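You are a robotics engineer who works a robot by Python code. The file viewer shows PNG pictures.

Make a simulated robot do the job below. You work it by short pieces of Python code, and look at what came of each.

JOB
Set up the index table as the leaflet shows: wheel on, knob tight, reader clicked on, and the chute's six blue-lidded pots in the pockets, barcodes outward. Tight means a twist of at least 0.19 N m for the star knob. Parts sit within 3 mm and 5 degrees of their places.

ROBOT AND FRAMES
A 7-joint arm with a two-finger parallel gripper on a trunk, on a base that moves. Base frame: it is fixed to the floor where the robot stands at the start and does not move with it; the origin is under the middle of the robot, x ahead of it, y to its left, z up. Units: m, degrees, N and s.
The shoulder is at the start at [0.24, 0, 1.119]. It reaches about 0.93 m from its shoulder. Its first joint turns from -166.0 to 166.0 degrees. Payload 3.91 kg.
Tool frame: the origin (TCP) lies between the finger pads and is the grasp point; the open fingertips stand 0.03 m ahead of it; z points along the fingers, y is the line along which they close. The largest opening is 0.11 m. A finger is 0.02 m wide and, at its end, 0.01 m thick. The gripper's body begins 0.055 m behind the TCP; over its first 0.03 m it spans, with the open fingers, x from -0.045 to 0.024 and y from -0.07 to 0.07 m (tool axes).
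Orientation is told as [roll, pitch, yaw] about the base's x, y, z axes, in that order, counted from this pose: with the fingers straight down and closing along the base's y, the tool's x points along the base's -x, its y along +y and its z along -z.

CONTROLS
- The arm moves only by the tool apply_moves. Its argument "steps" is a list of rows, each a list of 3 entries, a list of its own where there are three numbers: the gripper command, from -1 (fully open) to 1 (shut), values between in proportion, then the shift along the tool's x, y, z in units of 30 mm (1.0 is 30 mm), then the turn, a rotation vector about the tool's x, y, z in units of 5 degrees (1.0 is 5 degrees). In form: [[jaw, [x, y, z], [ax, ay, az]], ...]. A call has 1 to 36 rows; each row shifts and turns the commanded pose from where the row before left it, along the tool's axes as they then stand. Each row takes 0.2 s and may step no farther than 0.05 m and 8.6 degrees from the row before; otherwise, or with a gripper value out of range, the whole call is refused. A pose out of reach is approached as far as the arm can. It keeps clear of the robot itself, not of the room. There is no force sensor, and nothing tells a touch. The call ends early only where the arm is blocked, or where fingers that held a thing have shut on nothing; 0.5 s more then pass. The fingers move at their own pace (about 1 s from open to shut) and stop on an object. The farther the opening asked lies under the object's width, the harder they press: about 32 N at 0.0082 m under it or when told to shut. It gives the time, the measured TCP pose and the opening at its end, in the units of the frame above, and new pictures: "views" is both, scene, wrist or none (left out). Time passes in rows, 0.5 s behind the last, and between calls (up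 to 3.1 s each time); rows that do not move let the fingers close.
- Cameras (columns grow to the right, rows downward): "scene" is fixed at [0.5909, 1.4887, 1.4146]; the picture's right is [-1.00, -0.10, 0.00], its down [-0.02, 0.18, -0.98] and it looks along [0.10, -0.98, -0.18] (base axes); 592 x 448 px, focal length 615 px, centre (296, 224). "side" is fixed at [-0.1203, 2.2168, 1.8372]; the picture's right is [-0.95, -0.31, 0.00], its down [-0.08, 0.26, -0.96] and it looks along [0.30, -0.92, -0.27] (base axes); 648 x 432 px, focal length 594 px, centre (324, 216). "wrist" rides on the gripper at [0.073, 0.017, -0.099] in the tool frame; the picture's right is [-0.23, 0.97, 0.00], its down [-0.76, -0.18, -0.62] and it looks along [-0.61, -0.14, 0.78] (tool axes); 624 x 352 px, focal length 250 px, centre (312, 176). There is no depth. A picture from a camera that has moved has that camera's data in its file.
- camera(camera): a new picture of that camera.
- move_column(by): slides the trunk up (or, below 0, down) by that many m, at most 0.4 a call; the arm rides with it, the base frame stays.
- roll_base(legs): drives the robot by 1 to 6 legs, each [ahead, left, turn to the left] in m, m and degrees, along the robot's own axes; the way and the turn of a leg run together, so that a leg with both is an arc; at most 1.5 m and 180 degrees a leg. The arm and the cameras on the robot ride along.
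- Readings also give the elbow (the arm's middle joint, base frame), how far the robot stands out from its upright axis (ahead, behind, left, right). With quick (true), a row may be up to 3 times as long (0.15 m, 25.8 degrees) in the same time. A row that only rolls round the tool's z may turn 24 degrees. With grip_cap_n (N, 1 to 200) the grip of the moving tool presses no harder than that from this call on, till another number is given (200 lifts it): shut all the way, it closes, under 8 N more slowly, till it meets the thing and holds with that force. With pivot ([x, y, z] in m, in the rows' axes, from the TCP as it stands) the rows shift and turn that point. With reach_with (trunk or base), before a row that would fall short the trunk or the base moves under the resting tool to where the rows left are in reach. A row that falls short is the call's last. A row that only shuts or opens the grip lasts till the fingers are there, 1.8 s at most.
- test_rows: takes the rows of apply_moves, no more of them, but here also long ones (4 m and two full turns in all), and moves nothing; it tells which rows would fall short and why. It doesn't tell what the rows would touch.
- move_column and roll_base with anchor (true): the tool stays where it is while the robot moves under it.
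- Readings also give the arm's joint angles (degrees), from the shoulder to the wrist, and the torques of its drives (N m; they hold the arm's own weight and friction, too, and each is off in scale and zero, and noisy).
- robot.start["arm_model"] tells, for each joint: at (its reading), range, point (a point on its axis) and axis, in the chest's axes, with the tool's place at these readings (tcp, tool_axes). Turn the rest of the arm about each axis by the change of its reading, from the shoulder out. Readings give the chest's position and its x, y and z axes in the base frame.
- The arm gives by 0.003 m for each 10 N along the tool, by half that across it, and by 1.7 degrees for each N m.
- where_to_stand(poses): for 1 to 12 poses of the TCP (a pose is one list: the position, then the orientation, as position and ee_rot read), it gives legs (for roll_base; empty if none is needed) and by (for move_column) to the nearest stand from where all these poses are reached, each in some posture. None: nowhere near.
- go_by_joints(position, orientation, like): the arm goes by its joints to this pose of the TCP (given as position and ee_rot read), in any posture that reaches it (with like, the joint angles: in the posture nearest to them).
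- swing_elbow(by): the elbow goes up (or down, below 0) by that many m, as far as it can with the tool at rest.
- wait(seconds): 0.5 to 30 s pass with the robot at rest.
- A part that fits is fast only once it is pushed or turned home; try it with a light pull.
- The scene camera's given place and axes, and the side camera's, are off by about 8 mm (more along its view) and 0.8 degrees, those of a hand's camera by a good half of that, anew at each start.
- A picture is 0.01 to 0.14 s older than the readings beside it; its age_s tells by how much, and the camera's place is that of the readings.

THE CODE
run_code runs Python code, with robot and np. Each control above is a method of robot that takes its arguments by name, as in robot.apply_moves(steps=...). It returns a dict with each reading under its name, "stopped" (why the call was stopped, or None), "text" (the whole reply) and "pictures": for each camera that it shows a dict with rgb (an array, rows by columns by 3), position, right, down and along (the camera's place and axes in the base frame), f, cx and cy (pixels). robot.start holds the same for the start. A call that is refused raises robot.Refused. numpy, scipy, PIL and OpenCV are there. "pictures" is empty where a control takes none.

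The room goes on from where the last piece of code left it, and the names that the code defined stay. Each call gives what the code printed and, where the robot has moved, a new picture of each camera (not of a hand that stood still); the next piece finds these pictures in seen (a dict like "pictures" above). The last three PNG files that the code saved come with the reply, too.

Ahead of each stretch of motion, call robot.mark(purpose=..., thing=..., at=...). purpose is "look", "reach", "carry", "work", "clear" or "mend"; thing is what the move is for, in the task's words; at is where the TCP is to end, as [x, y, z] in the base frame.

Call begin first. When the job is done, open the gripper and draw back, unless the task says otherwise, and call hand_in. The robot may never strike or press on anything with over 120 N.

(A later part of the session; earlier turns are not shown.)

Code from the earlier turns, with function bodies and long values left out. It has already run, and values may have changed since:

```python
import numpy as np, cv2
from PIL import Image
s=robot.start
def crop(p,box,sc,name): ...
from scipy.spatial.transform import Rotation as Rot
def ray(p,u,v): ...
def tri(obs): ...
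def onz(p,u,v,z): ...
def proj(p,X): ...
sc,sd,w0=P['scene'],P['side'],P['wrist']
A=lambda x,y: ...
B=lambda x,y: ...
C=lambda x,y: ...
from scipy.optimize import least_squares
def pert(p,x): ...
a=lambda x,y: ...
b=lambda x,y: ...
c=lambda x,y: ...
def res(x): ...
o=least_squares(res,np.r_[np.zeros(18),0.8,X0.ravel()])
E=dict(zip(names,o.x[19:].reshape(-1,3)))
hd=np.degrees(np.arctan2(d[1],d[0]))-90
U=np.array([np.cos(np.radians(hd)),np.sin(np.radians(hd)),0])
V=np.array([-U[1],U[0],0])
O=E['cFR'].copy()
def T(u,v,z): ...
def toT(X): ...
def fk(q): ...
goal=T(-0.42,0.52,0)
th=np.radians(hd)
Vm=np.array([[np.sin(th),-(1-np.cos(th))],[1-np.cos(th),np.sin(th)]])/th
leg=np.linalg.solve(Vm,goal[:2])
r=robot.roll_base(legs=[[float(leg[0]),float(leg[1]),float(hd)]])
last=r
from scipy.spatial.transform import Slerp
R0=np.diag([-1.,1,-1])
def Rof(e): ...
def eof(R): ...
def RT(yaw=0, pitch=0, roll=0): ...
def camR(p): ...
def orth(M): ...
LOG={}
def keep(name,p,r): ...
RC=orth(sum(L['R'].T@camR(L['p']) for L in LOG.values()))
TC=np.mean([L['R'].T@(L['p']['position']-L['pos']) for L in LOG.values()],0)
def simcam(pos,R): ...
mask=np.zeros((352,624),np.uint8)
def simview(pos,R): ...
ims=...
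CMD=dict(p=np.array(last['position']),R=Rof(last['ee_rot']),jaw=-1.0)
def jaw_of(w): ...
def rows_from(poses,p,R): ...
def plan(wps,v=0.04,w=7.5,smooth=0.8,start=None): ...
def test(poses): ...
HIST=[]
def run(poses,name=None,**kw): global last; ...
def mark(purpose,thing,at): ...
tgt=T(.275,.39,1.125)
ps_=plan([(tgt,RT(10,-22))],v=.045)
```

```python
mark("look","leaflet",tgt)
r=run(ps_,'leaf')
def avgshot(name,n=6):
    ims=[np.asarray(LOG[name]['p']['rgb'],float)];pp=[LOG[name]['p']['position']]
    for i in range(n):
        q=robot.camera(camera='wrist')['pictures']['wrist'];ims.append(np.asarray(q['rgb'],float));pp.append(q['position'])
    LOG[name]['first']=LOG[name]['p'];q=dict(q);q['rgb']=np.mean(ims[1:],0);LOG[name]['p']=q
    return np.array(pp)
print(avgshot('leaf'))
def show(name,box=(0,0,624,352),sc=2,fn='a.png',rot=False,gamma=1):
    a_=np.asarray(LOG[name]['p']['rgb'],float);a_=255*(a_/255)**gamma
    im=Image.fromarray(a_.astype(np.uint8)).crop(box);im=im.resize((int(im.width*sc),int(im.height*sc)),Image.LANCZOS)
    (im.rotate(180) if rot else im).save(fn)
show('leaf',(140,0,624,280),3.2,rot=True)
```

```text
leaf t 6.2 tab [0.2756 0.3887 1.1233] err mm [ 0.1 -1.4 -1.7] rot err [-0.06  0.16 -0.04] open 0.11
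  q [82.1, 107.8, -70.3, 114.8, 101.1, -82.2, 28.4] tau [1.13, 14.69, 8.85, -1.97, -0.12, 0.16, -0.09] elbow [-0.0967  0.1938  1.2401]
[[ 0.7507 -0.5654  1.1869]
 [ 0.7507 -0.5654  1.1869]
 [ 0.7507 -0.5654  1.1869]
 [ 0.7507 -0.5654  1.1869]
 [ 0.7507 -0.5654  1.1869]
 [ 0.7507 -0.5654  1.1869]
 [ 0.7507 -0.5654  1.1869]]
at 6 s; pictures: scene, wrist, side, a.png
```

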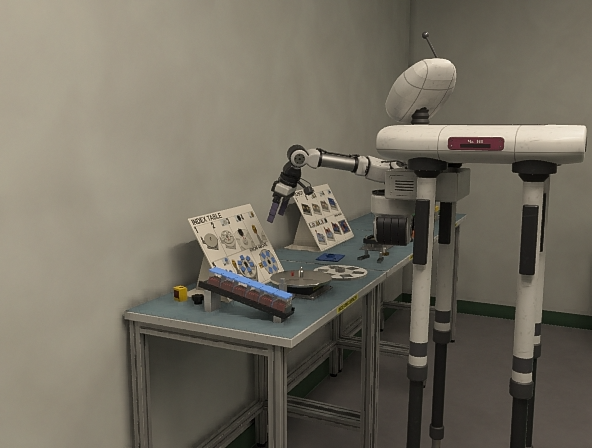

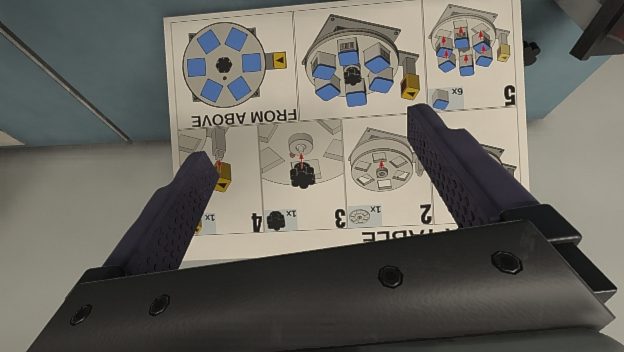

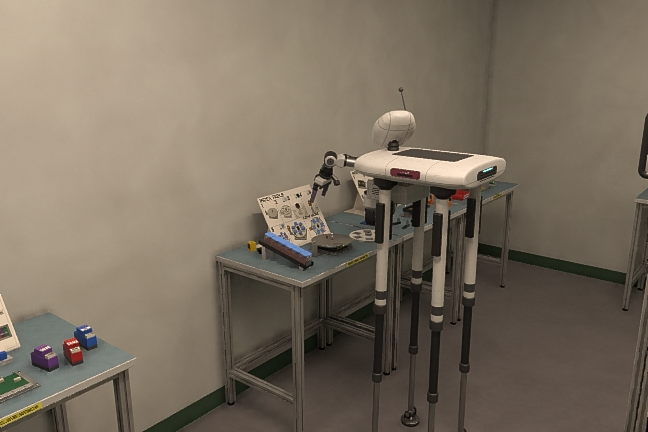

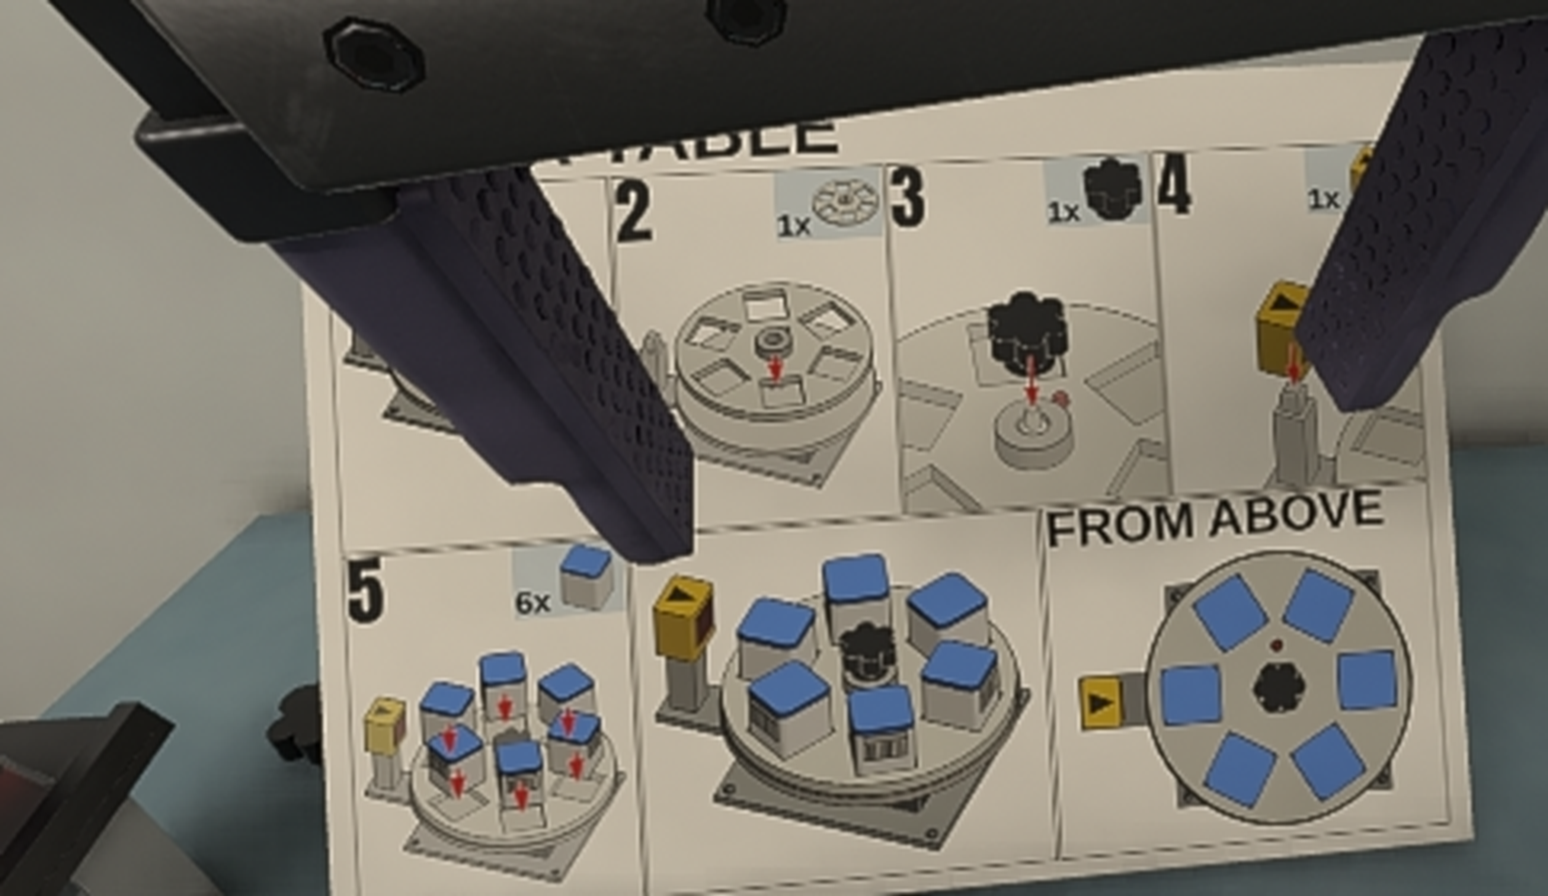

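```python
w1=LOG['w1']['p'];D=lambda x,y:(w1,x/4+310,y/4+40)
print('hole',tri([D(366,396),C(429,409)]));print('sp top',tri([D(1150,366),C(660,478)]));print('sp base',tri([D(1072,333),C(659,459)]));print('pin top',tri([D(1066,419),C(656,486)]));print('corner',tri([D(3,72),C(262,256)]))
for z in [0.856]:
    for n,(x,y) in dict(hole=(366,396),a=(217,184),b=(324,144),c=(345,245),d=(247,281),e=(296,454),f=(384,427),g=(398,497),h=(314,521)).items():print(n,toT(onz(*D(x,y),z)))
for z in [.866,.87,.874]:print('hub',toT(onz(*D(324,372),z)),toT(onz(*D(283,378),z)),toT(onz(*D(367,365),z)))
print('pin base',toT(onz(*D(1040,404),.897)),toT(onz(*D(1072,333),.897)))
def poses_of(L):
    r=L['r'];p=L['p'];Rc=orth(camR(p))@RC.T;pc=p['position']-Rc@np.array([0.073,0.017,-0.099])
    f,Rf,_=fk(r['joint angles']);Ch=np.array(r['chest axes']).T;pf=np.array(r['chest position'])+Ch@f;Rf=orth(Ch@Rf)
    return dict(read=(L['pos'],L['R']),cam=(pc,Rc),fk=(pf,Rf),cmd=(L['cmd']['p'],L['cmd']['R']))
def cmp(name):
    d=poses_of(LOG[name])
    for k in ('read','cam','fk'):print(' ',name,k,np.round((d[k][0]-d['cmd'][0])*1e3,1),np.round(np.degrees(Rot.from_matrix(d[k][1]@d['cmd'][1].T).as_rotvec()),2))
cmp('leaf');print(LOG['leaf']['r']['text'])
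```

```text
hole (array([ 0.6611, -0.8053,  0.8677]), [0.00043630058504679495, 0.0004363005850466734])
sp top (array([ 0.7519, -0.5596,  0.9399]), [0.0019071795569352307, 0.0019071795569352416])
sp base (array([ 0.7567, -0.5603,  0.908 ]), [6.595291268007789e-06, 6.5952912680604615e-06])
pin top (array([ 0.7885, -0.5704,  0.9201]), [0.00024226934983237412, 0.00024226934983216625])
corner (array([ 0.4552, -0.8725,  0.8552]), [0.001359605202669121, 0.0013596052026689086])
hole [0.1768 0.1419 0.856 ]
a [0.0609 0.0816 0.856 ]
b [0.0541 0.1251 0.856 ]
c [0.0989 0.1329 0.856 ]
d [0.1063 0.0907 0.856 ]
e [0.2031 0.1081 0.856 ]
f [0.1964 0.1504 0.856 ]
g [0.2411 0.158  0.856 ]
h [0.2476 0.1155 0.856 ]
hub [0.1533 0.1204 0.866 ] [0.1524 0.102  0.866 ] [0.1538 0.1396 0.866 ]
hub [0.1508 0.1195 0.87  ] [0.1499 0.1013 0.87  ] [0.1514 0.1385 0.87  ]
hub [0.1483 0.1186 0.874 ] [0.1475 0.1006 0.874 ] [0.1489 0.1374 0.874 ]
pin base [0.2163 0.4137 0.897 ] [0.1817 0.4127 0.897 ]
  leaf read [ 0.1 -1.4 -1.7] [-0.06  0.16 -0.04]
  leaf cam [ 1.  -0.2 -2. ] [ 0.01  0.1  -0.18]
  leaf fk [ 1.4 -0.2 -2.3] [ 0.02  0.13 -0.1 ]
time: 6.2
position: [0.848, -0.6076, 1.1233]
ee_rot: [-4.1, -21.5, -9.5]
opening: 0.11
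joint angles: [82.1, 107.8, -70.3, 114.8, 101.1, -82.2, 28.4]
joint torques: [1.13, 14.69, 8.85, -1.97, -0.12, 0.16, -0.09]
elbow: [0.4313, -0.6615, 1.2401]
joints allow a turn about the tool's z of: [70.0, -200.0]
trunk travel left (down, up): [-0.634, 0.048]
robot x, y, heading: [0.2423, -0.2384, -19.7]
stands out: [0.723, 0.34, 0.34, 0.406]
chest position: [0.375, -0.2871, 1.1183]
chest axes: [[0.9418, -0.3362, 0.0], [0.3362, 0.9418, 0.0001], [0.0, -0.0001, 1.0]]
at 6 s; pictures: none, as the robot has not moved
```

```python
mark("reach","wheel",T(.148,.118,.897))
r=run(plan([(T(.19,.255,1.06),RT(15,-4),-1)]),'mid1');cmp('mid1')
r=run(plan([(T(.148,.118,.975),RT(38,0),jaw_of(.08))]),'wh1');cmp('wh1');print(avgshot('wh1')[[0,-1]])
print(r['text'])
show('mid1',fn='a.png',sc=2.4);show('wh1',fn='b.png',sc=2.4)
```

```text
mid1 t 7.9 tab [0.1901 0.2553 1.0585] err mm [ 0.3  0.3 -1.5] rot err [ 0.14  0.05 -0.06] open 0.11
  q [94.9, 102.6, -76.9, 110.2, 105.3, -94.0, 3.5] tau [1.92, 14.98, 8.86, -1.18, -0.08, -0.14, 0.04] elbow [-0.1734  0.1718  1.2031]
  mid1 read [ 0.3  0.3 -1.5] [ 0.14  0.05 -0.06]
  mid1 cam [ 0.8  1.3 -1.6] [ 0.22  0.13 -0.08]
  mid1 fk [ 0.9  1.  -1.8] [ 0.11  0.2  -0.13]
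wh1 t 9.9 tab [0.1483 0.1181 0.9739] err mm [ 0.3 -0.  -1.1] rot err [ 0.16 -0.16  0.16] open 0.0792
  q [101.1, 94.1, -85.1, 98.0, 95.0, -94.2, -40.2] tau [1.23, 18.53, 10.2, 0.18, 0.12, -0.12, -0.08] elbow [-0.2087  0.1652  1.1478]
  wh1 read [ 0.3 -0.  -1.1] [ 0.16 -0.16  0.16]
  wh1 cam [-0.6  0.9 -1.4] [ 0.27 -0.15  0.1 ]
  wh1 fk [-0.5  1.4 -0.2] [ 0.2  -0.15  0.09]
[[ 0.559  -0.8231  1.0724]
 [ 0.559  -0.8231  1.0724]]
time: 9.9
position: [0.6349, -0.8174, 0.9739]
ee_rot: [0.1, -0.2, 17.9]
opening: 0.0792
joint angles: [101.1, 94.1, -85.1, 98.0, 95.0, -94.2, -40.2]
joint torques: [1.23, 18.53, 10.2, 0.18, 0.12, -0.12, -0.08]
elbow: [0.3163, -0.6495, 1.1478]
joints allow a turn about the tool's z of: [210.0, -130.0]
trunk travel left (down, up): [-0.634, 0.048]
robot x, y, heading: [0.2424, -0.2384, -19.7]
stands out: [0.616, 0.34, 0.34, 0.47]
chest position: [0.3743, -0.2875, 1.1214]
chest axes: [[0.9418, -0.3362, 0.0], [0.3362, 0.9418, 0.0], [0.0, 0.0, 1.0]]
at 10 s; pictures: scene, wrist, side, a.png, b.png
```

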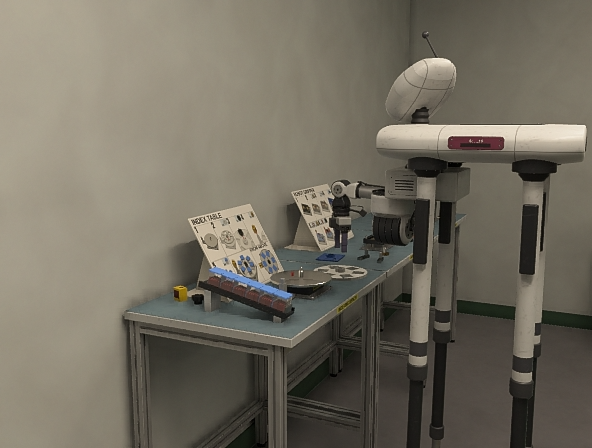

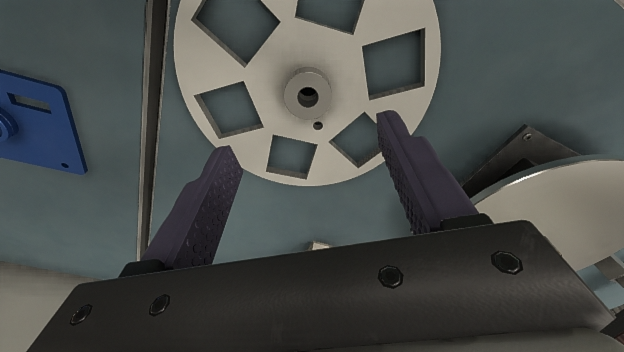

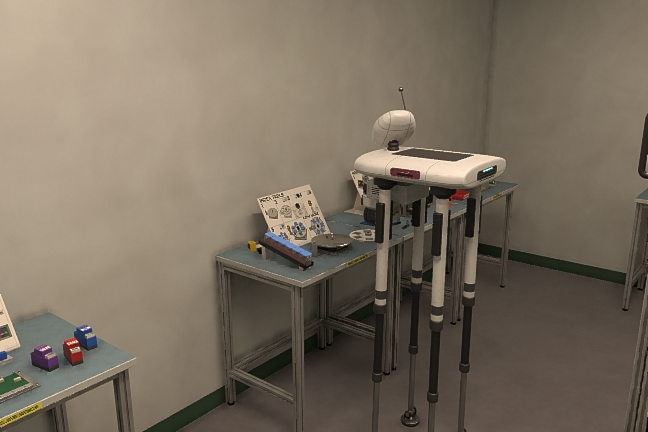

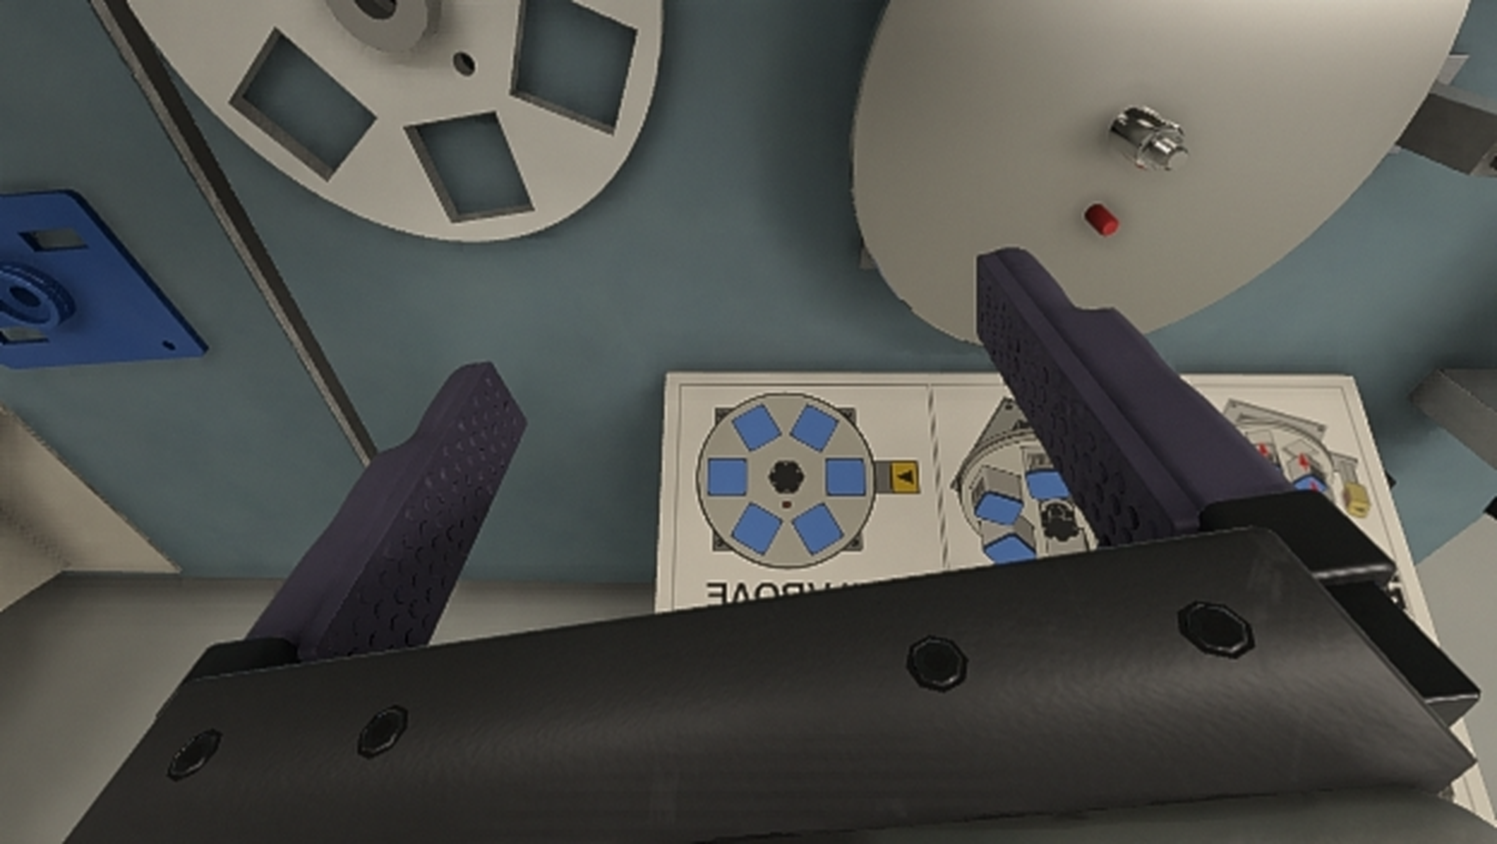

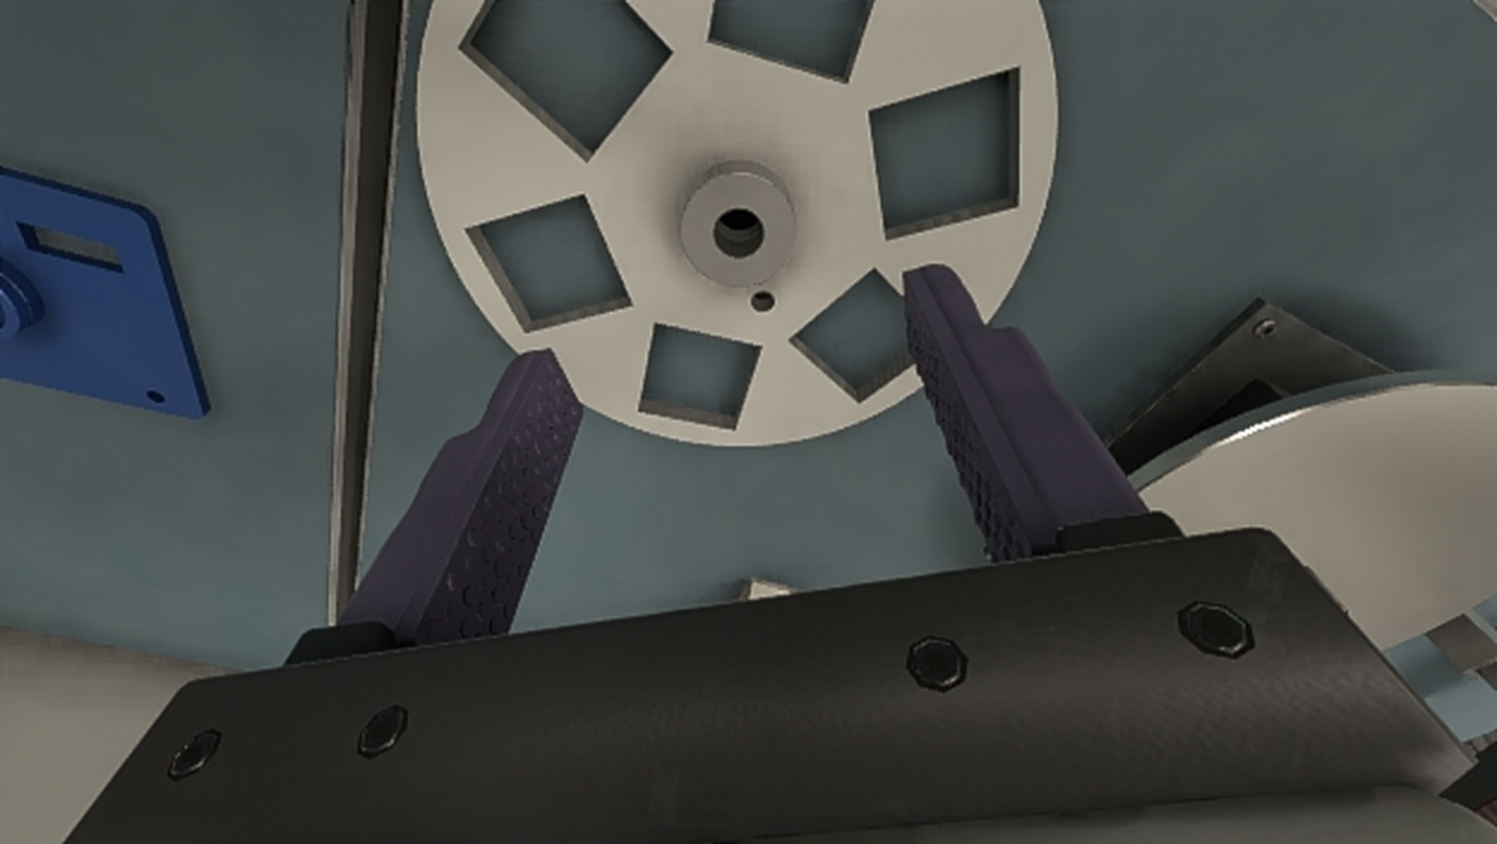

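```python
from scipy.ndimage import map_coordinates, gaussian_filter
ks=['leaf','mid1','wh1','w0','w1']
RC=orth(sum(LOG[k]['R'].T@camR(LOG[k]['p']) for k in ks));print(RC)
TC0=np.array([0.073,0.017,-0.099])
def best_pose(L):
    p=L['p'];Rc=orth(camR(p))@RC.T;pc=p['position']-Rc@TC0
    ps=[L['pos'],pc];Rs=[L['R'],Rc]
    if 'r' in L:
        d=poses_of(L);ps.append(d['fk'][0]);Rs.append(d['fk'][1])
    return np.mean(ps,0),orth(sum(Rs))
def mkcam(pos,R,m):
    M=R@Rot.from_rotvec(m[:3]).as_matrix()@RC
    return dict(position=pos+R@(TC0+m[3:6]),right=M[:,0],down=M[:,1],along=M[:,2],f=250.2,cx=312,cy=176)
tc=mkcam(np.zeros(3),np.eye(3),np.zeros(6))
for op in (.11,.0792):
    print(op,[np.round(proj(tc,[x,y*op/2,.03])*2.4) for y in(-1,1) for x in(.01,-.01)])
show('wh1',(190,125,260,195),9,'a.png',gamma=.6);show('wh1',(355,95,425,165),9,'b.png',gamma=.6)
show('leaf',(170,125,240,195),9,'c1.png',gamma=.6);show('leaf',(385,90,455,160),9,'c2.png',gamma=.6)
ims=[np.array(Image.open(f)) for f in('a.png','b.png','c1.png','c2.png')]
import os
for f in('a.png','b.png','c1.png','c2.png'):os.remove(f)
Image.fromarray(np.vstack([np.hstack(ims[:2]),np.hstack(ims[2:])])).save('a.png')
```

```text
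[[-0.2272 -0.7616 -0.6069]
 [ 0.9738 -0.1772 -0.1422]
 [ 0.0008 -0.6233  0.782 ]]
0.11 [array([525., 343.]), array([559., 406.]), array([980., 247.]), array([979., 324.])]
0.0792 [array([583., 331.]), array([612., 395.]), array([910., 261.]), array([915., 336.])]
at 10 s; pictures: a.png
```

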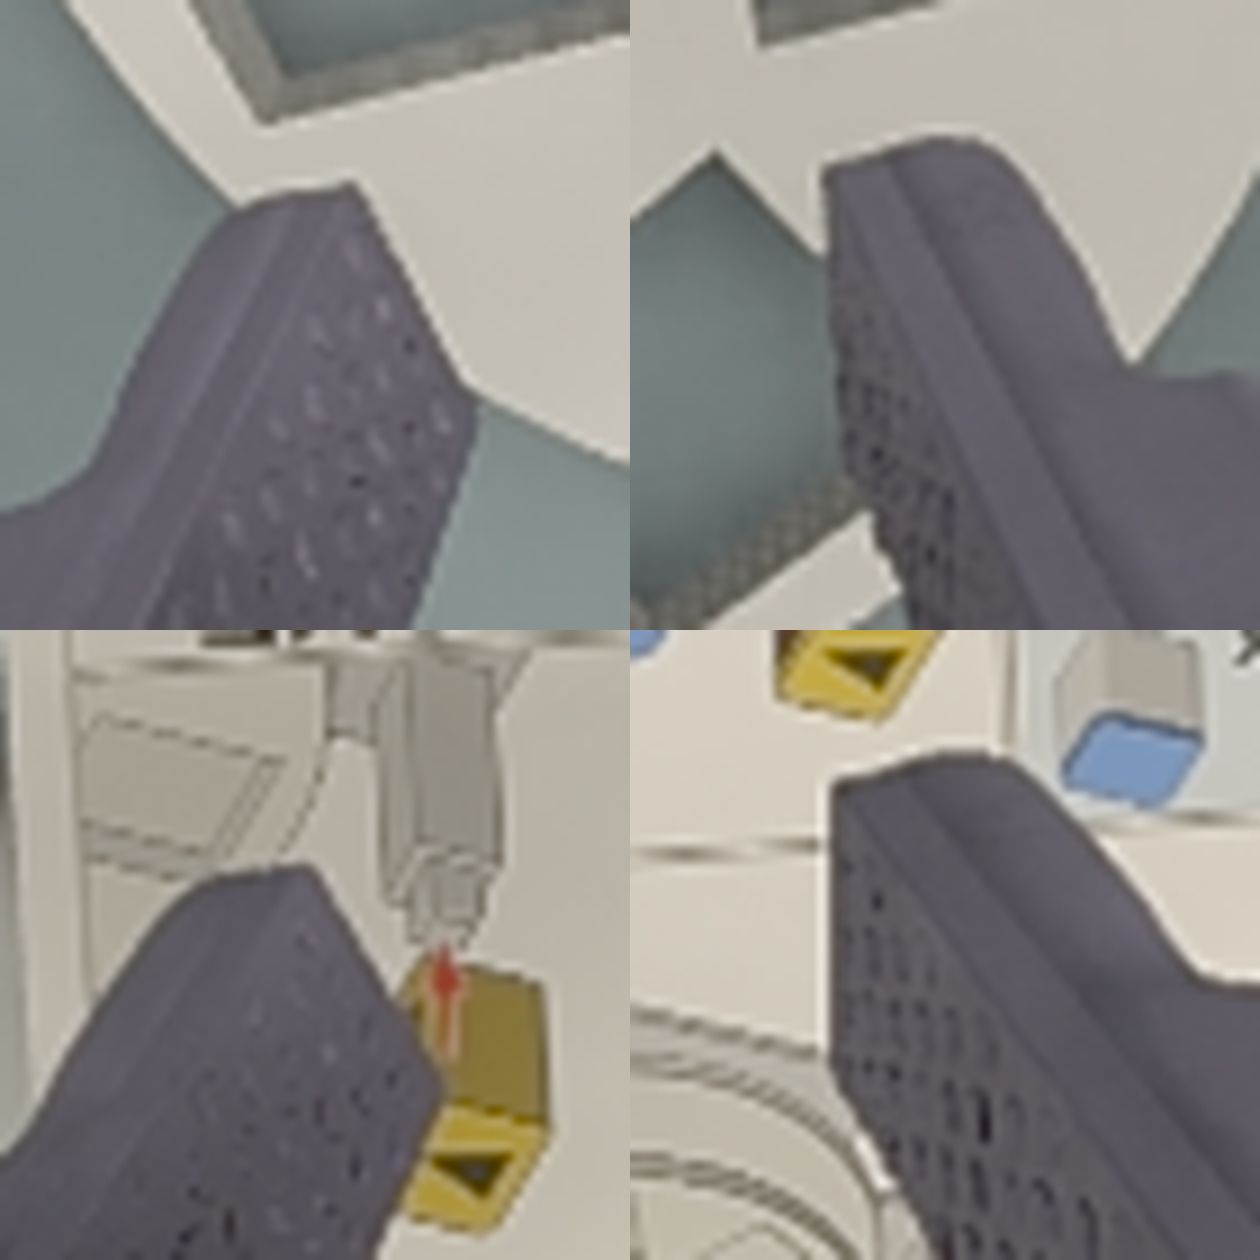

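```python
FING=[(.0792,-1,.01,229.4,145.0),(.0792,-1,-.01,243.3,170.0),(.0792,1,.01,376.1,113.6),(.0792,1,-.01,378.1,146.7),(.11,-1,.01,204.4,150.8),(.11,-1,-.01,219.7,175.6),(.11,1,.01,407.2,106.8),(.11,1,-.01,407.2,139.4)]
MT=np.array([U,V,[0,0,1]]) # bench axes (rows)
def TT(X):return O+np.asarray(X,float)@MT
def mkcam(pos,R,m):
    M=R@Rot.from_rotvec(m[:3]).as_matrix()@RC
    return dict(position=pos+R@(TC0+m[3:6]),right=M[:,0],down=M[:,1],along=M[:,2],f=250.2*(1+m[6]),cx=312,cy=176,k1=m[7])
def proj(p,X):
    d=np.asarray(X,float)-np.array(p['position']);z=d@np.array(p['along']);x=(d@np.array(p['right']))/z;y=(d@np.array(p['down']))/z
    g=1+p.get('k1',0)*(x*x+y*y)
    return np.stack([p['cx']+p['f']*x*g,p['cy']+p['f']*y*g],-1)
def ray(p,u,v):
    xd=(u-p['cx'])/p['f'];yd=(v-p['cy'])/p['f'];x,y=xd,yd
    for _ in range(8):g=1+p.get('k1',0)*(x*x+y*y);x,y=xd/g,yd/g
    d=np.array(p['along'])+np.array(p['right'])*x+np.array(p['down'])*y
    return np.array(p['position'],float), d/np.linalg.norm(d)
# ---- general fit: PAR name -> value, prior, sigma ; OBS: (picture, fn(PAR)->bench points, uv, normals|None, sigma, tag)
PAR={};PRI={};OBS=[];BP={}
def addpar(n,v,sg):PAR[n]=np.array(v,float);PRI[n]=(np.array(v,float),np.broadcast_to(np.array(sg,float),np.shape(v)).copy())
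addpar('m',np.zeros(8),[.007]*3+[.005]*3+[.01,.02]);addpar('fing',[.03,.01,0],[.0005,.0005,.0005])
def addpic(n,sp=.0007,sr=.1):BP[n]=best_pose(LOG[n]);addpar('@'+n,np.zeros(6),[np.radians(sr)]*3+[sp]*3)
def tool(n,P=PAR):
    if n=='tool':return np.zeros(3),np.eye(3)
    x=P['@'+n];return BP[n][0]+x[3:],Rot.from_rotvec(x[:3]).as_matrix()@BP[n][1]
def cam(n,P=PAR):return mkcam(*tool(n,P),P['m'])
def resid(ob,P,cc):
    n,fn,uv,nr,sg,tag=ob
    if n not in cc:cc[n]=cam(n,P)
    X=fn(P);d=proj(cc[n],X if n=='tool' else TT(X))-uv
    return (d.ravel() if nr is None else (d*nr).sum(-1))
def solve(free=None,obs=None,verbose=True):
    free=free or list(PAR);obs=OBS if obs is None else obs;ix=np.cumsum([0]+[PAR[k].size for k in free])
    def un(x):
        P=dict(PAR)
        for i,k in enumerate(free):P[k]=PRI[k][0]+x[ix[i]:ix[i+1]]*PRI[k][1]
        return P
    def f(x):
        P=un(x);cc={};e=np.concatenate([resid(ob,P,cc)/ob[4] for ob in obs])
        return np.r_[e/(1+e*e/6)**.25,x]
    o_=least_squares(f,np.concatenate([(PAR[k]-PRI[k][0])/PRI[k][1] for k in free]),max_nfev=25,x_scale='jac')
    PAR.update(un(o_.x));sd_=np.sqrt(np.diag(np.linalg.inv(o_.jac.T@o_.jac)))
    for i,k in enumerate(free):SD[k]=sd_[ix[i]:ix[i+1]]*PRI[k][1]
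    if verbose:
        cc={};print('cost',round(o_.cost,1),[(ob[0],ob[5],len(ob[2]),round(float(np.sqrt(np.mean(resid(ob,PAR,cc)**2))),2)) for ob in obs])
SD={}
def addpts(n,fn,uv,sg=.6,tag='pt'):OBS.append((n,fn,np.array(uv,float),None,sg,tag))
addpts('tool',lambda P:np.array([[np.sign(x)*P['fing'][1],y*(op/2+P['fing'][2]),P['fing'][0]] for op,y,x,_,_ in FING]),[f[3:] for f in FING],.6,'fing')
# wheel: u,v,ztop,angle of the pin hole ; shape: rim radius, pocket radius, half radial, half tangential, hole radius, hole size, hub radius, hub height, bore radius, thickness
addpar('wheel',[.148,.118,.864,np.radians(38)],[.05,.05,.05,.3]);addpar('ws',[.105,.072,.0215,.0215,.033,.004,.018,.012,.0085,.008],.01)
def rz(a):return np.array([[np.cos(a),-np.sin(a),0],[np.sin(a),np.cos(a),0],[0,0,1]])
def wpock(P,k,a_,b_,dz=0):
    ws=P['ws'];a_=np.asarray(a_,float);b_=np.asarray(b_,float);an=np.radians(30+60*np.asarray(k));x=ws[1]+a_*ws[2];y=b_*ws[3]
    return np.stack([x*np.cos(an)-y*np.sin(an),x*np.sin(an)+y*np.cos(an),0*x+dz],-1)
def place(w,X):return np.asarray(X)@rz(w[3]).T+w[:3]
corners=np.array([(k,a_,b_) for k in range(6) for a_ in(-1,1) for b_ in(-1,1)])
def clickwheel(n,uv):
    uv=np.array(uv,float);pr=proj(cam(n),TT(place(PAR['wheel'],wpock(PAR,*corners.T))))
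    dd=np.linalg.norm(pr[None]-uv[:,None],axis=-1);idx=dd.argmin(1);print(n,np.round(dd.min(1),1),idx);cs=corners[idx]
    addpts(n,lambda P:place(P['wheel'],wpock(P,*cs.T)),uv,.6,'wc')
for n in ['w1','leaf','mid1','wh1']:addpic(n)
addpic('w0',.002,.2)
clickwheel('wh1',np.array([(458,48),(589,162),(673,52),(708,41),(848,83),(869,111),(1020,67),(1019,207),(886,240),(875,268),(789,340),(860,403),(762,346),(735,430),(638,411),(655,323),(633,305),(527,333),(465,228),(585,194)])/2.4)
clickwheel('mid1',np.array([(276,27),(229,103),(329,181),(377,118),(403,127),(496,111),(534,210),(453,222),(510,94),(614,135),(638,30)])/2.4)
clickwheel('w1',np.array([(217,184),(324,144),(345,245),(247,281),(296,454),(384,427),(398,497),(314,521),(124,289),(226,301),(205,387),(107,378),(210,406),(270,454),(207,510),(146,467),(459,162),(523,226),(373,246)])/4+[310,40])
def addpoint(name,obs,sg=.7):
    X,_=tri([(cam(n),u,v) for n,u,v in obs]);addpar(name,toT(X),.1)
    for n,u,v in obs:addpts(n,lambda P,name=name:P[name][None],[[u,v]],sg,name)
hole=lambda P:place(P['wheel'],[[P['ws'][4],0,0]])
for n,uv in [('wh1',(762.5/2.4,301/2.4)),('mid1',(464/2.4,64/2.4)),('w1',(366/4+310,396/4+40)),('w0',(214.5,204.5))]:addpts(n,hole,[uv],.6,'hole')
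bore=lambda P:place(P['wheel'],[[0,0,P['ws'][7]]])
for n,uv in [('wh1',(738.5/2.4,233/2.4)),('w1',(324/4+310,372/4+40))]:addpts(n,bore,[uv],.6,'bore')
addpoint('Lbr',[('mid1',667/2.4,373/2.4),('leaf',624-1473/3.2,280-838/3.2),('w1',497/4+310,617/4+40),('w0',250,247.5)])
addpoint('Lknob',[('mid1',786.5/2.4,476.5/2.4),('leaf',624-1279.5/3.2,280-686.5/3.2)])
addpoint('Lread',[('mid1',904/2.4,477/2.4),('leaf',624-1101/3.2,280-702/3.2)])
addpoint('screw',[('wh1',1265/2.4,328/2.4),('w1',847/4+310,148/4+40),('w0',299.5,188.7)])
addpoint('bluehole',[('wh1',155/2.4,397/2.4),('mid1',168/2.4,345/2.4),('w1',306.5,208.3)],1)
addpoint('pintop',[('mid1',1106/2.4,226/2.4),('w1',1066/4+310,419/4+40),('w0',328,243)],1)
addpoint('sptop',[('mid1',1176/2.4,159/2.4),('w1',1148/4+310,366/4+40),('w0',330,239)],1)
solve()
def rep(*ks):
    for k in ks:print(k,PAR[k],'+-',SD.get(k))
rep(*PAR)
```

```text
wh1 [8.8 5.4 5.2 8.3 5.6 7.4 6.5 4.1 4.5 4.2 2.4 1.9 1.9 1.5 1.9 0.7 1.9 4.
 5.2 2.2] [15 13 12  9  8  5  7  6  4  1  0  2 21 23 22 20 17 19 18 16]
mid1 [3.6 2.7 0.6 2.6 5.4 6.6 3.2 1.7 7.4 5.4 8.1] [16 18 19 17 20 21 23 22  0  2  3]
w1 [2.5 2.6 1.3 0.7 2.2 2.3 2.1 2.2 1.8 0.1 1.7 1.3 1.5 1.4 1.4 1.2 3.  3.
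 2. ] [11 10  8  9 20 21 23 22 14 12 13 15 16 17 19 18  7  6  5]
cost 26.2 [('tool', 'fing', 8, 0.59), ('wh1', 'wc', 20, 0.23), ('mid1', 'wc', 11, 0.25), ('w1', 'wc', 19, 0.34), ('wh1', 'hole', 1, 0.2), ('mid1', 'hole', 1, 0.21), ('w1', 'hole', 1, 0.07), ('w0', 'hole', 1, 0.19), ('wh1', 'bore', 1, 0.13), ('w1', 'bore', 1, 0.24), ('mid1', 'Lbr', 1, 0.18), ('leaf', 'Lbr', 1, 0.25), ('w1', 'Lbr', 1, 0.01), ('w0', 'Lbr', 1, 0.22), ('mid1', 'Lknob', 1, 0.15), ('leaf', 'Lknob', 1, 0.12), ('mid1', 'Lread', 1, 0.01), ('leaf', 'Lread', 1, 0.01), ('wh1', 'screw', 1, 0.09), ('w1', 'screw', 1, 0.27), ('w0', 'screw', 1, 0.6), ('wh1', 'bluehole', 1, 0.38), ('mid1', 'bluehole', 1, 0.05), ('w1', 'bluehole', 1, 1.31), ('mid1', 'pintop', 1, 0.37), ('w1', 'pintop', 1, 0.24), ('w0', 'pintop', 1, 0.51), ('mid1', 'sptop', 1, 0.41), ('w1', 'sptop', 1, 0.64), ('w0', 'sptop', 1, 1.16)]
m [ 0.0007 -0.0053  0.0036 -0.0025  0.0043  0.0101 -0.0018  0.0027] +- [0.0024 0.0027 0.002  0.0008 0.0005 0.0012 0.0048 0.0027]
fing [0.0298 0.0095 0.0005] +- [0.0005 0.0002 0.0004]
wheel [0.1483 0.1203 0.8588 0.6993] +- [0.0009 0.0006 0.0014 0.0025]
ws [0.105  0.07   0.0223 0.0213 0.0328 0.004  0.018  0.0133 0.0085 0.008 ] +- [0.01   0.0003 0.0001 0.0001 0.0004 0.01   0.01   0.0011 0.01   0.01  ]
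@w1 [ 0.0001  0.     -0.0002  0.0001  0.0001 -0.0001] +- [0.0016 0.0016 0.0015 0.0006 0.0006 0.0007]
@leaf [ 0.0007  0.0002 -0.0001 -0.0001  0.0003 -0.0003] +- [0.0017 0.0017 0.0017 0.0007 0.0007 0.0007]
@mid1 [-0.0004 -0.0001 -0.0002 -0.0002 -0.0001  0.0004] +- [0.0016 0.0016 0.0015 0.0006 0.0006 0.0006]
@wh1 [ 0.0002 -0.0004 -0.0002  0.0002 -0.0003 -0.0001] +- [0.0016 0.0016 0.0015 0.0006 0.0006 0.0006]
@w0 [-0.0006 -0.0005  0.0004 -0.0002  0.      0.0002] +- [0.003  0.0029 0.0029 0.0017 0.0016 0.0017]
Lbr [0.338  0.2139 0.8537] +- [0.0019 0.0011 0.0024]
Lknob [0.3682 0.2866 0.9093] +- [0.0026 0.0011 0.003 ]
Lread [0.3673 0.355  0.9084] +- [0.0027 0.001  0.0031]
screw [0.1029 0.3282 0.8549] +- [0.0012 0.0015 0.002 ]
bluehole [ 0.3241 -0.0745  0.8551] +- [0.0027 0.0023 0.0028]
pintop [0.213  0.4055 0.9107] +- [0.0021 0.0023 0.0033]
sptop [0.1805 0.4082 0.9269] +- [0.0017 0.0023 0.0031]
at 10 s; pictures: none, as the robot has not moved
```

```python
def meas(r):
    f,Rf,_=fk(r['joint angles']);Ch=np.array(r['chest axes']).T
    return (np.array(r['chest position'])+Ch@f+np.array(r['position']))/2,orth(orth(Ch@Rf)+Rof(r['ee_rot']))
def resync(n):
    dp=np.mean([meas(r)[0]-c['p'] for c,r in HIST[-n:]],0);dr=np.mean([Rot.from_matrix(meas(r)[1]@c['R'].T).as_rotvec() for c,r in HIST[-n:]],0)
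    dR=Rot.from_rotvec(dr).as_matrix()
    for c in [CMD]+[h[0] for h in HIST]:c['p']=c['p']+dp;c['R']=dR@c['R']
    print('resync',dp*1e3,np.degrees(dr))
resync(3)
tgt=T(.1483,.1203,.894)
mark("reach","wheel",tgt)
r=run(plan([(T(.1483,.1203,.92),RT(40),jaw_of(.056),.03),(tgt,None,None,.015)]),'wh2');cmp('wh2')
show('wh2',sc=2.4)
```

```text
resync [ 0.4109  0.1592 -1.436 ] [ 0.0963  0.0391 -0.0132]
wh2 t 11.6 tab [0.1471 0.1211 0.8955] err mm [-0.9  1.2  1.5] rot err [ 0.    0.   -0.04] open 0.056
  q [101.2, 88.3, -91.7, 99.0, 88.1, -88.6, -41.4] tau [0.99, 17.22, 9.03, 1.2, 0.06, -0.17, -0.08] elbow [-0.2098  0.1633  1.1087]
  wh2 read [-0.9  1.2  1.5] [ 0.    0.   -0.04]
  wh2 cam [-0.3  2.   2.3] [-0.   -0.07 -0.05]
  wh2 fk [-0.8  0.2  0.8] [ 0.05  0.   -0.13]
at 12 s; pictures: scene, wrist, side, a.png
```

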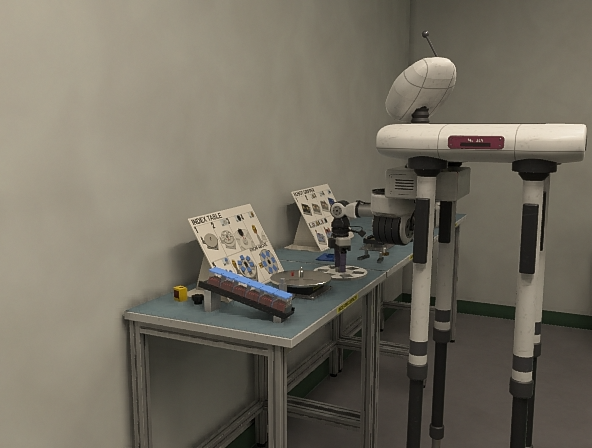

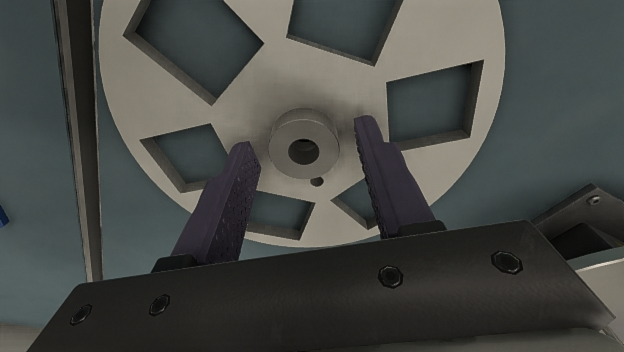

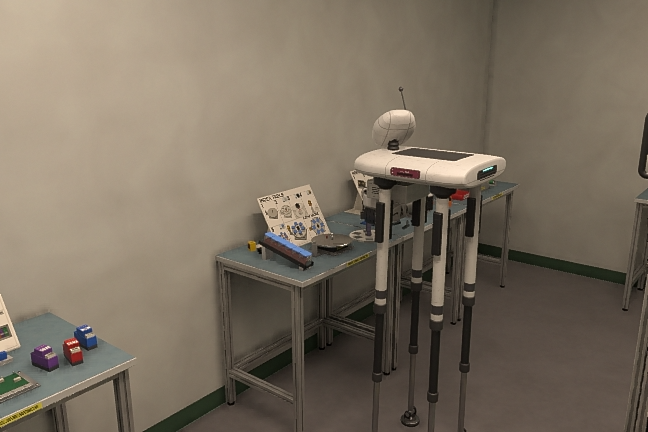

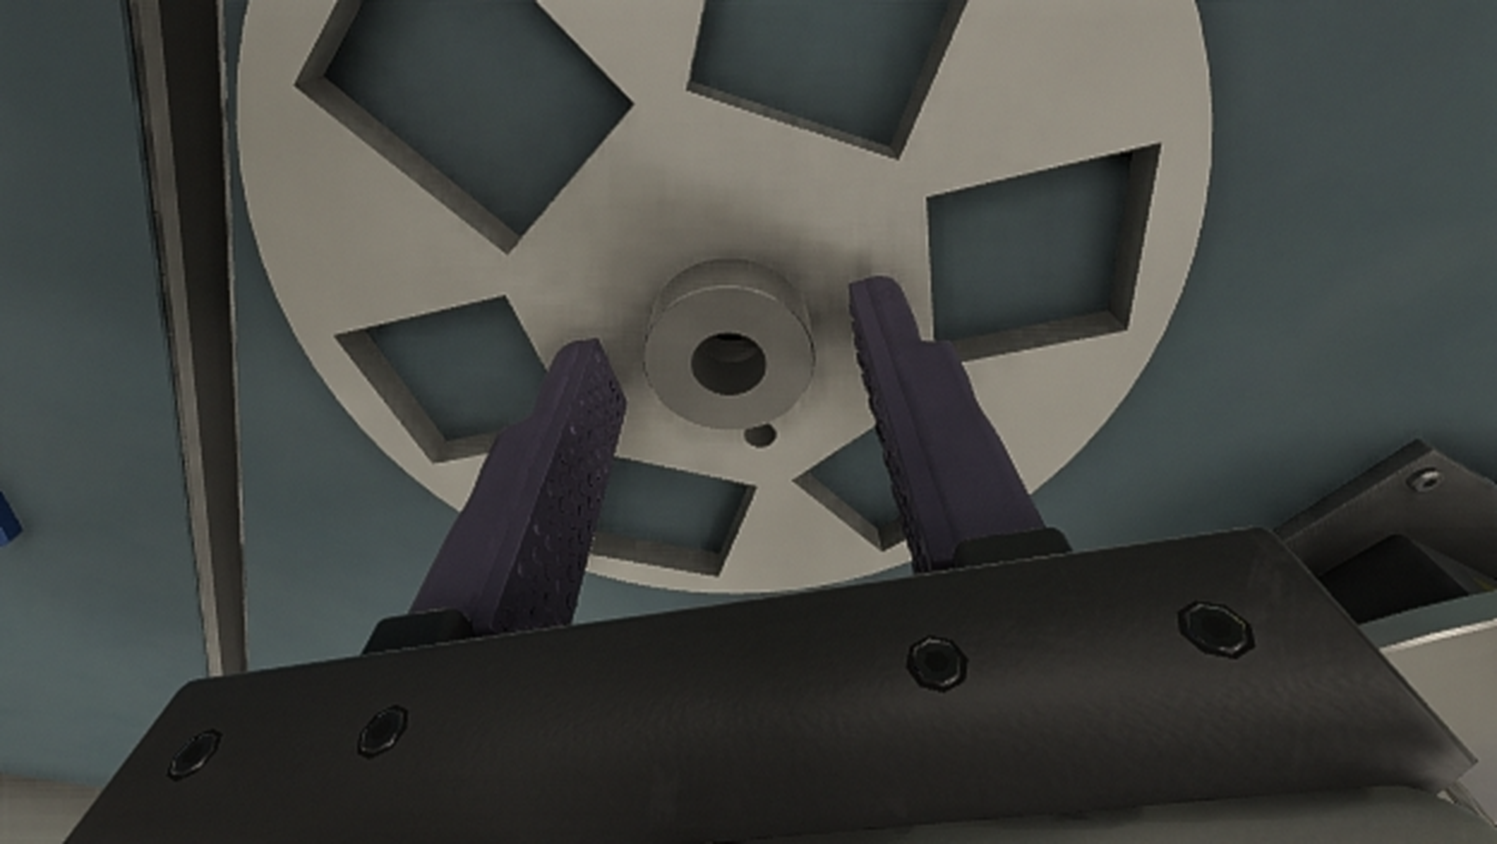

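```python
addpic('wh2')
clickwheel('wh2',np.array([(295,85),(509,254),(634,103),(686,89),(899,159),(926,197),(1161,143),(1127,330),(793,480),(882,551),(756,485),(719,576),(436,462),(334,335),(506,295)])/2.4)
addpts('wh2',hole,[(760/2.4,434/2.4)],.6,'hole');addpts('wh2',bore,[(729/2.4,365/2.4)],.6,'bore');addpts('wh2',lambda P:P['screw'][None],[(1425/2.4,480/2.4)],.7,'screw')
F2=[(.056,-1,.01,598/2.4,338/2.4),(.056,-1,-.01,628/2.4,402/2.4),(.056,1,.01,849/2.4,284/2.4)]
addpts('tool',lambda P:np.array([[np.sign(x)*P['fing'][1],y*(op/2+P['fing'][2]),P['fing'][0]] for op,y,x,_,_ in F2]),[f[3:] for f in F2],.6,'fing')
solve(verbose=False);rep('m','fing','wheel','ws','@wh2','pintop','sptop')
def intool(n,X):p_,R_=tool(n);return (TT(X)-p_)@R_
print('wheel centre in tool',intool('wh2',PAR['wheel'][:3]),'hole',intool('wh2',hole(PAR)),toT(tool('wh2')[0]))
c_=cam('wh2');zt=PAR['wheel'][2]
for (x,y),z in [((644,357),zt+PAR['ws'][7]),((814,357),zt+PAR['ws'][7]),((691,364),zt+PAR['ws'][7]),((766,364),zt+PAR['ws'][7]),((237,110),zt),((1213,130),zt),((744,434),zt),((776,434),zt)]:
    X=toT(onz(c_,x/2.4,y/2.4,z));print(X,np.linalg.norm(X[:2]-PAR['wheel'][:2]))
for dz in(.006,.008,.01):print(dz,proj(c_,onz(c_,295/2.4,85/2.4,zt)-[0,0,dz])*2.4)
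```

```text
wh2 [1.8 2.4 3.2 2.3 3.1 2.3 3.6 2.5 1.8 1.4 1.5 1.6 2.1 1.1 2.2] [15 13 12  9  8  5  7  6  0  2 21 23 19 18 16]
m [ 0.0002 -0.0053  0.0034 -0.0025  0.0042  0.0101 -0.0047  0.0028] +- [0.0018 0.0021 0.0019 0.0007 0.0004 0.0011 0.0039 0.0025]
fing [0.0298 0.0095 0.0007] +- [0.0005 0.0001 0.0003]
wheel [0.1477 0.1206 0.8593 0.6993] +- [0.0007 0.0005 0.0012 0.0022]
ws [0.105  0.07   0.0224 0.0214 0.0328 0.004  0.018  0.0139 0.0085 0.008 ] +- [0.01   0.0002 0.0001 0.0001 0.0003 0.01   0.01   0.0005 0.01   0.01  ]
@wh2 [-0.0002 -0.0006  0.0001  0.0004 -0.0005  0.    ] +- [0.0015 0.0016 0.0013 0.0005 0.0005 0.0005]
pintop [0.2123 0.4056 0.9115] +- [0.002  0.0023 0.0031]
sptop [0.1799 0.4083 0.9277] +- [0.0016 0.0023 0.0029]
wheel centre in tool [ 0.0003 -0.      0.0363] hole [[-0.0325  0.      0.0363]] [0.1478 0.1208 0.8955]
[0.1542 0.1031 0.8732] 0.018639285409351697
[0.1375 0.1365 0.8732] 0.01892485337651353
[0.1512 0.113  0.8732] 0.008320496245800274
[0.1438 0.1279 0.8732] 0.008307742586497366
[0.1459 0.0166 0.8593] 0.10395137884306062
[0.0657 0.1845 0.8593] 0.10398373375324153
[0.1747 0.1376 0.8593] 0.03197074901382068
[0.1708 0.1455 0.8593] 0.03397840930062248
0.006 [313.4207  79.1042]
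0.008 [319.2323  77.2436]
0.01 [324.8906  75.4317]
at 12 s; pictures: none, as the robot has not moved
```

```python
def hold(j,n=1,st=None):
    st=st or (CMD['p'],CMD['R']);return [(st[0].copy(),st[1].copy(),j)]*n
def endof(ps):return dict(p=ps[-1][0],R=ps[-1][1],jaw=ps[-1][2])
Z=np.array([0,0,1.])
p1=CMD['p']-0.0042*Z
mark("reach","wheel",p1)
ps_=plan([(p1,None,jaw_of(.048),.01)],smooth=.2);ps_+=hold(1,1,ps_[-1])
r=run(ps_,'wh3')
assert 0.03<r['opening']<0.04
mark("carry","wheel",T(.18,.408,.94))
r=run(plan([(p1+.06*Z,None,1,.025),(T(.155,.16,.985),RT(32),1,.03),(T(.17,.262,.995),RT(15),1,.03)]),'wh4');cmp('wh4')
show('wh3',fn='a.png',sc=2.4);show('wh4',fn='b.png',sc=2.4)
```

```text
wh3 t 12.4 tab [0.1486 0.1202 0.8911] err mm [ 0.2 -0.2  1.3] rot err [ 0.    0.   -0.04] open 0.0379
  q [101.1, 87.9, -92.0, 98.9, 87.7, -88.3, -41.5] tau [1.3, 18.32, 9.67, 1.32, -0.1, -0.02, -0.04] elbow [-0.2122  0.1632  1.11  ]
wh4 t 15.0 tab [0.168  0.2626 0.9968] err mm [-1.7  1.3  1.8] rot err [ 0.01  0.1  -0.14] open 0.0379
  q [96.2, 98.1, -82.7, 115.6, 100.5, -93.2, 5.9] tau [1.18, 16.31, 10.11, -0.84, 0.08, -0.22, -0.04] elbow [-0.177   0.1677  1.1766]
  wh4 read [-1.7  1.3  1.8] [ 0.01  0.1  -0.14]
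  wh4 cam [-0.4  2.6  0.3] [-0.04  0.09 -0.13]
  wh4 fk [-2.9  2.6  0.7] [ 0.04  0.21 -0.08]
at 15 s; pictures: scene, wrist, side, a.png, b.png
```

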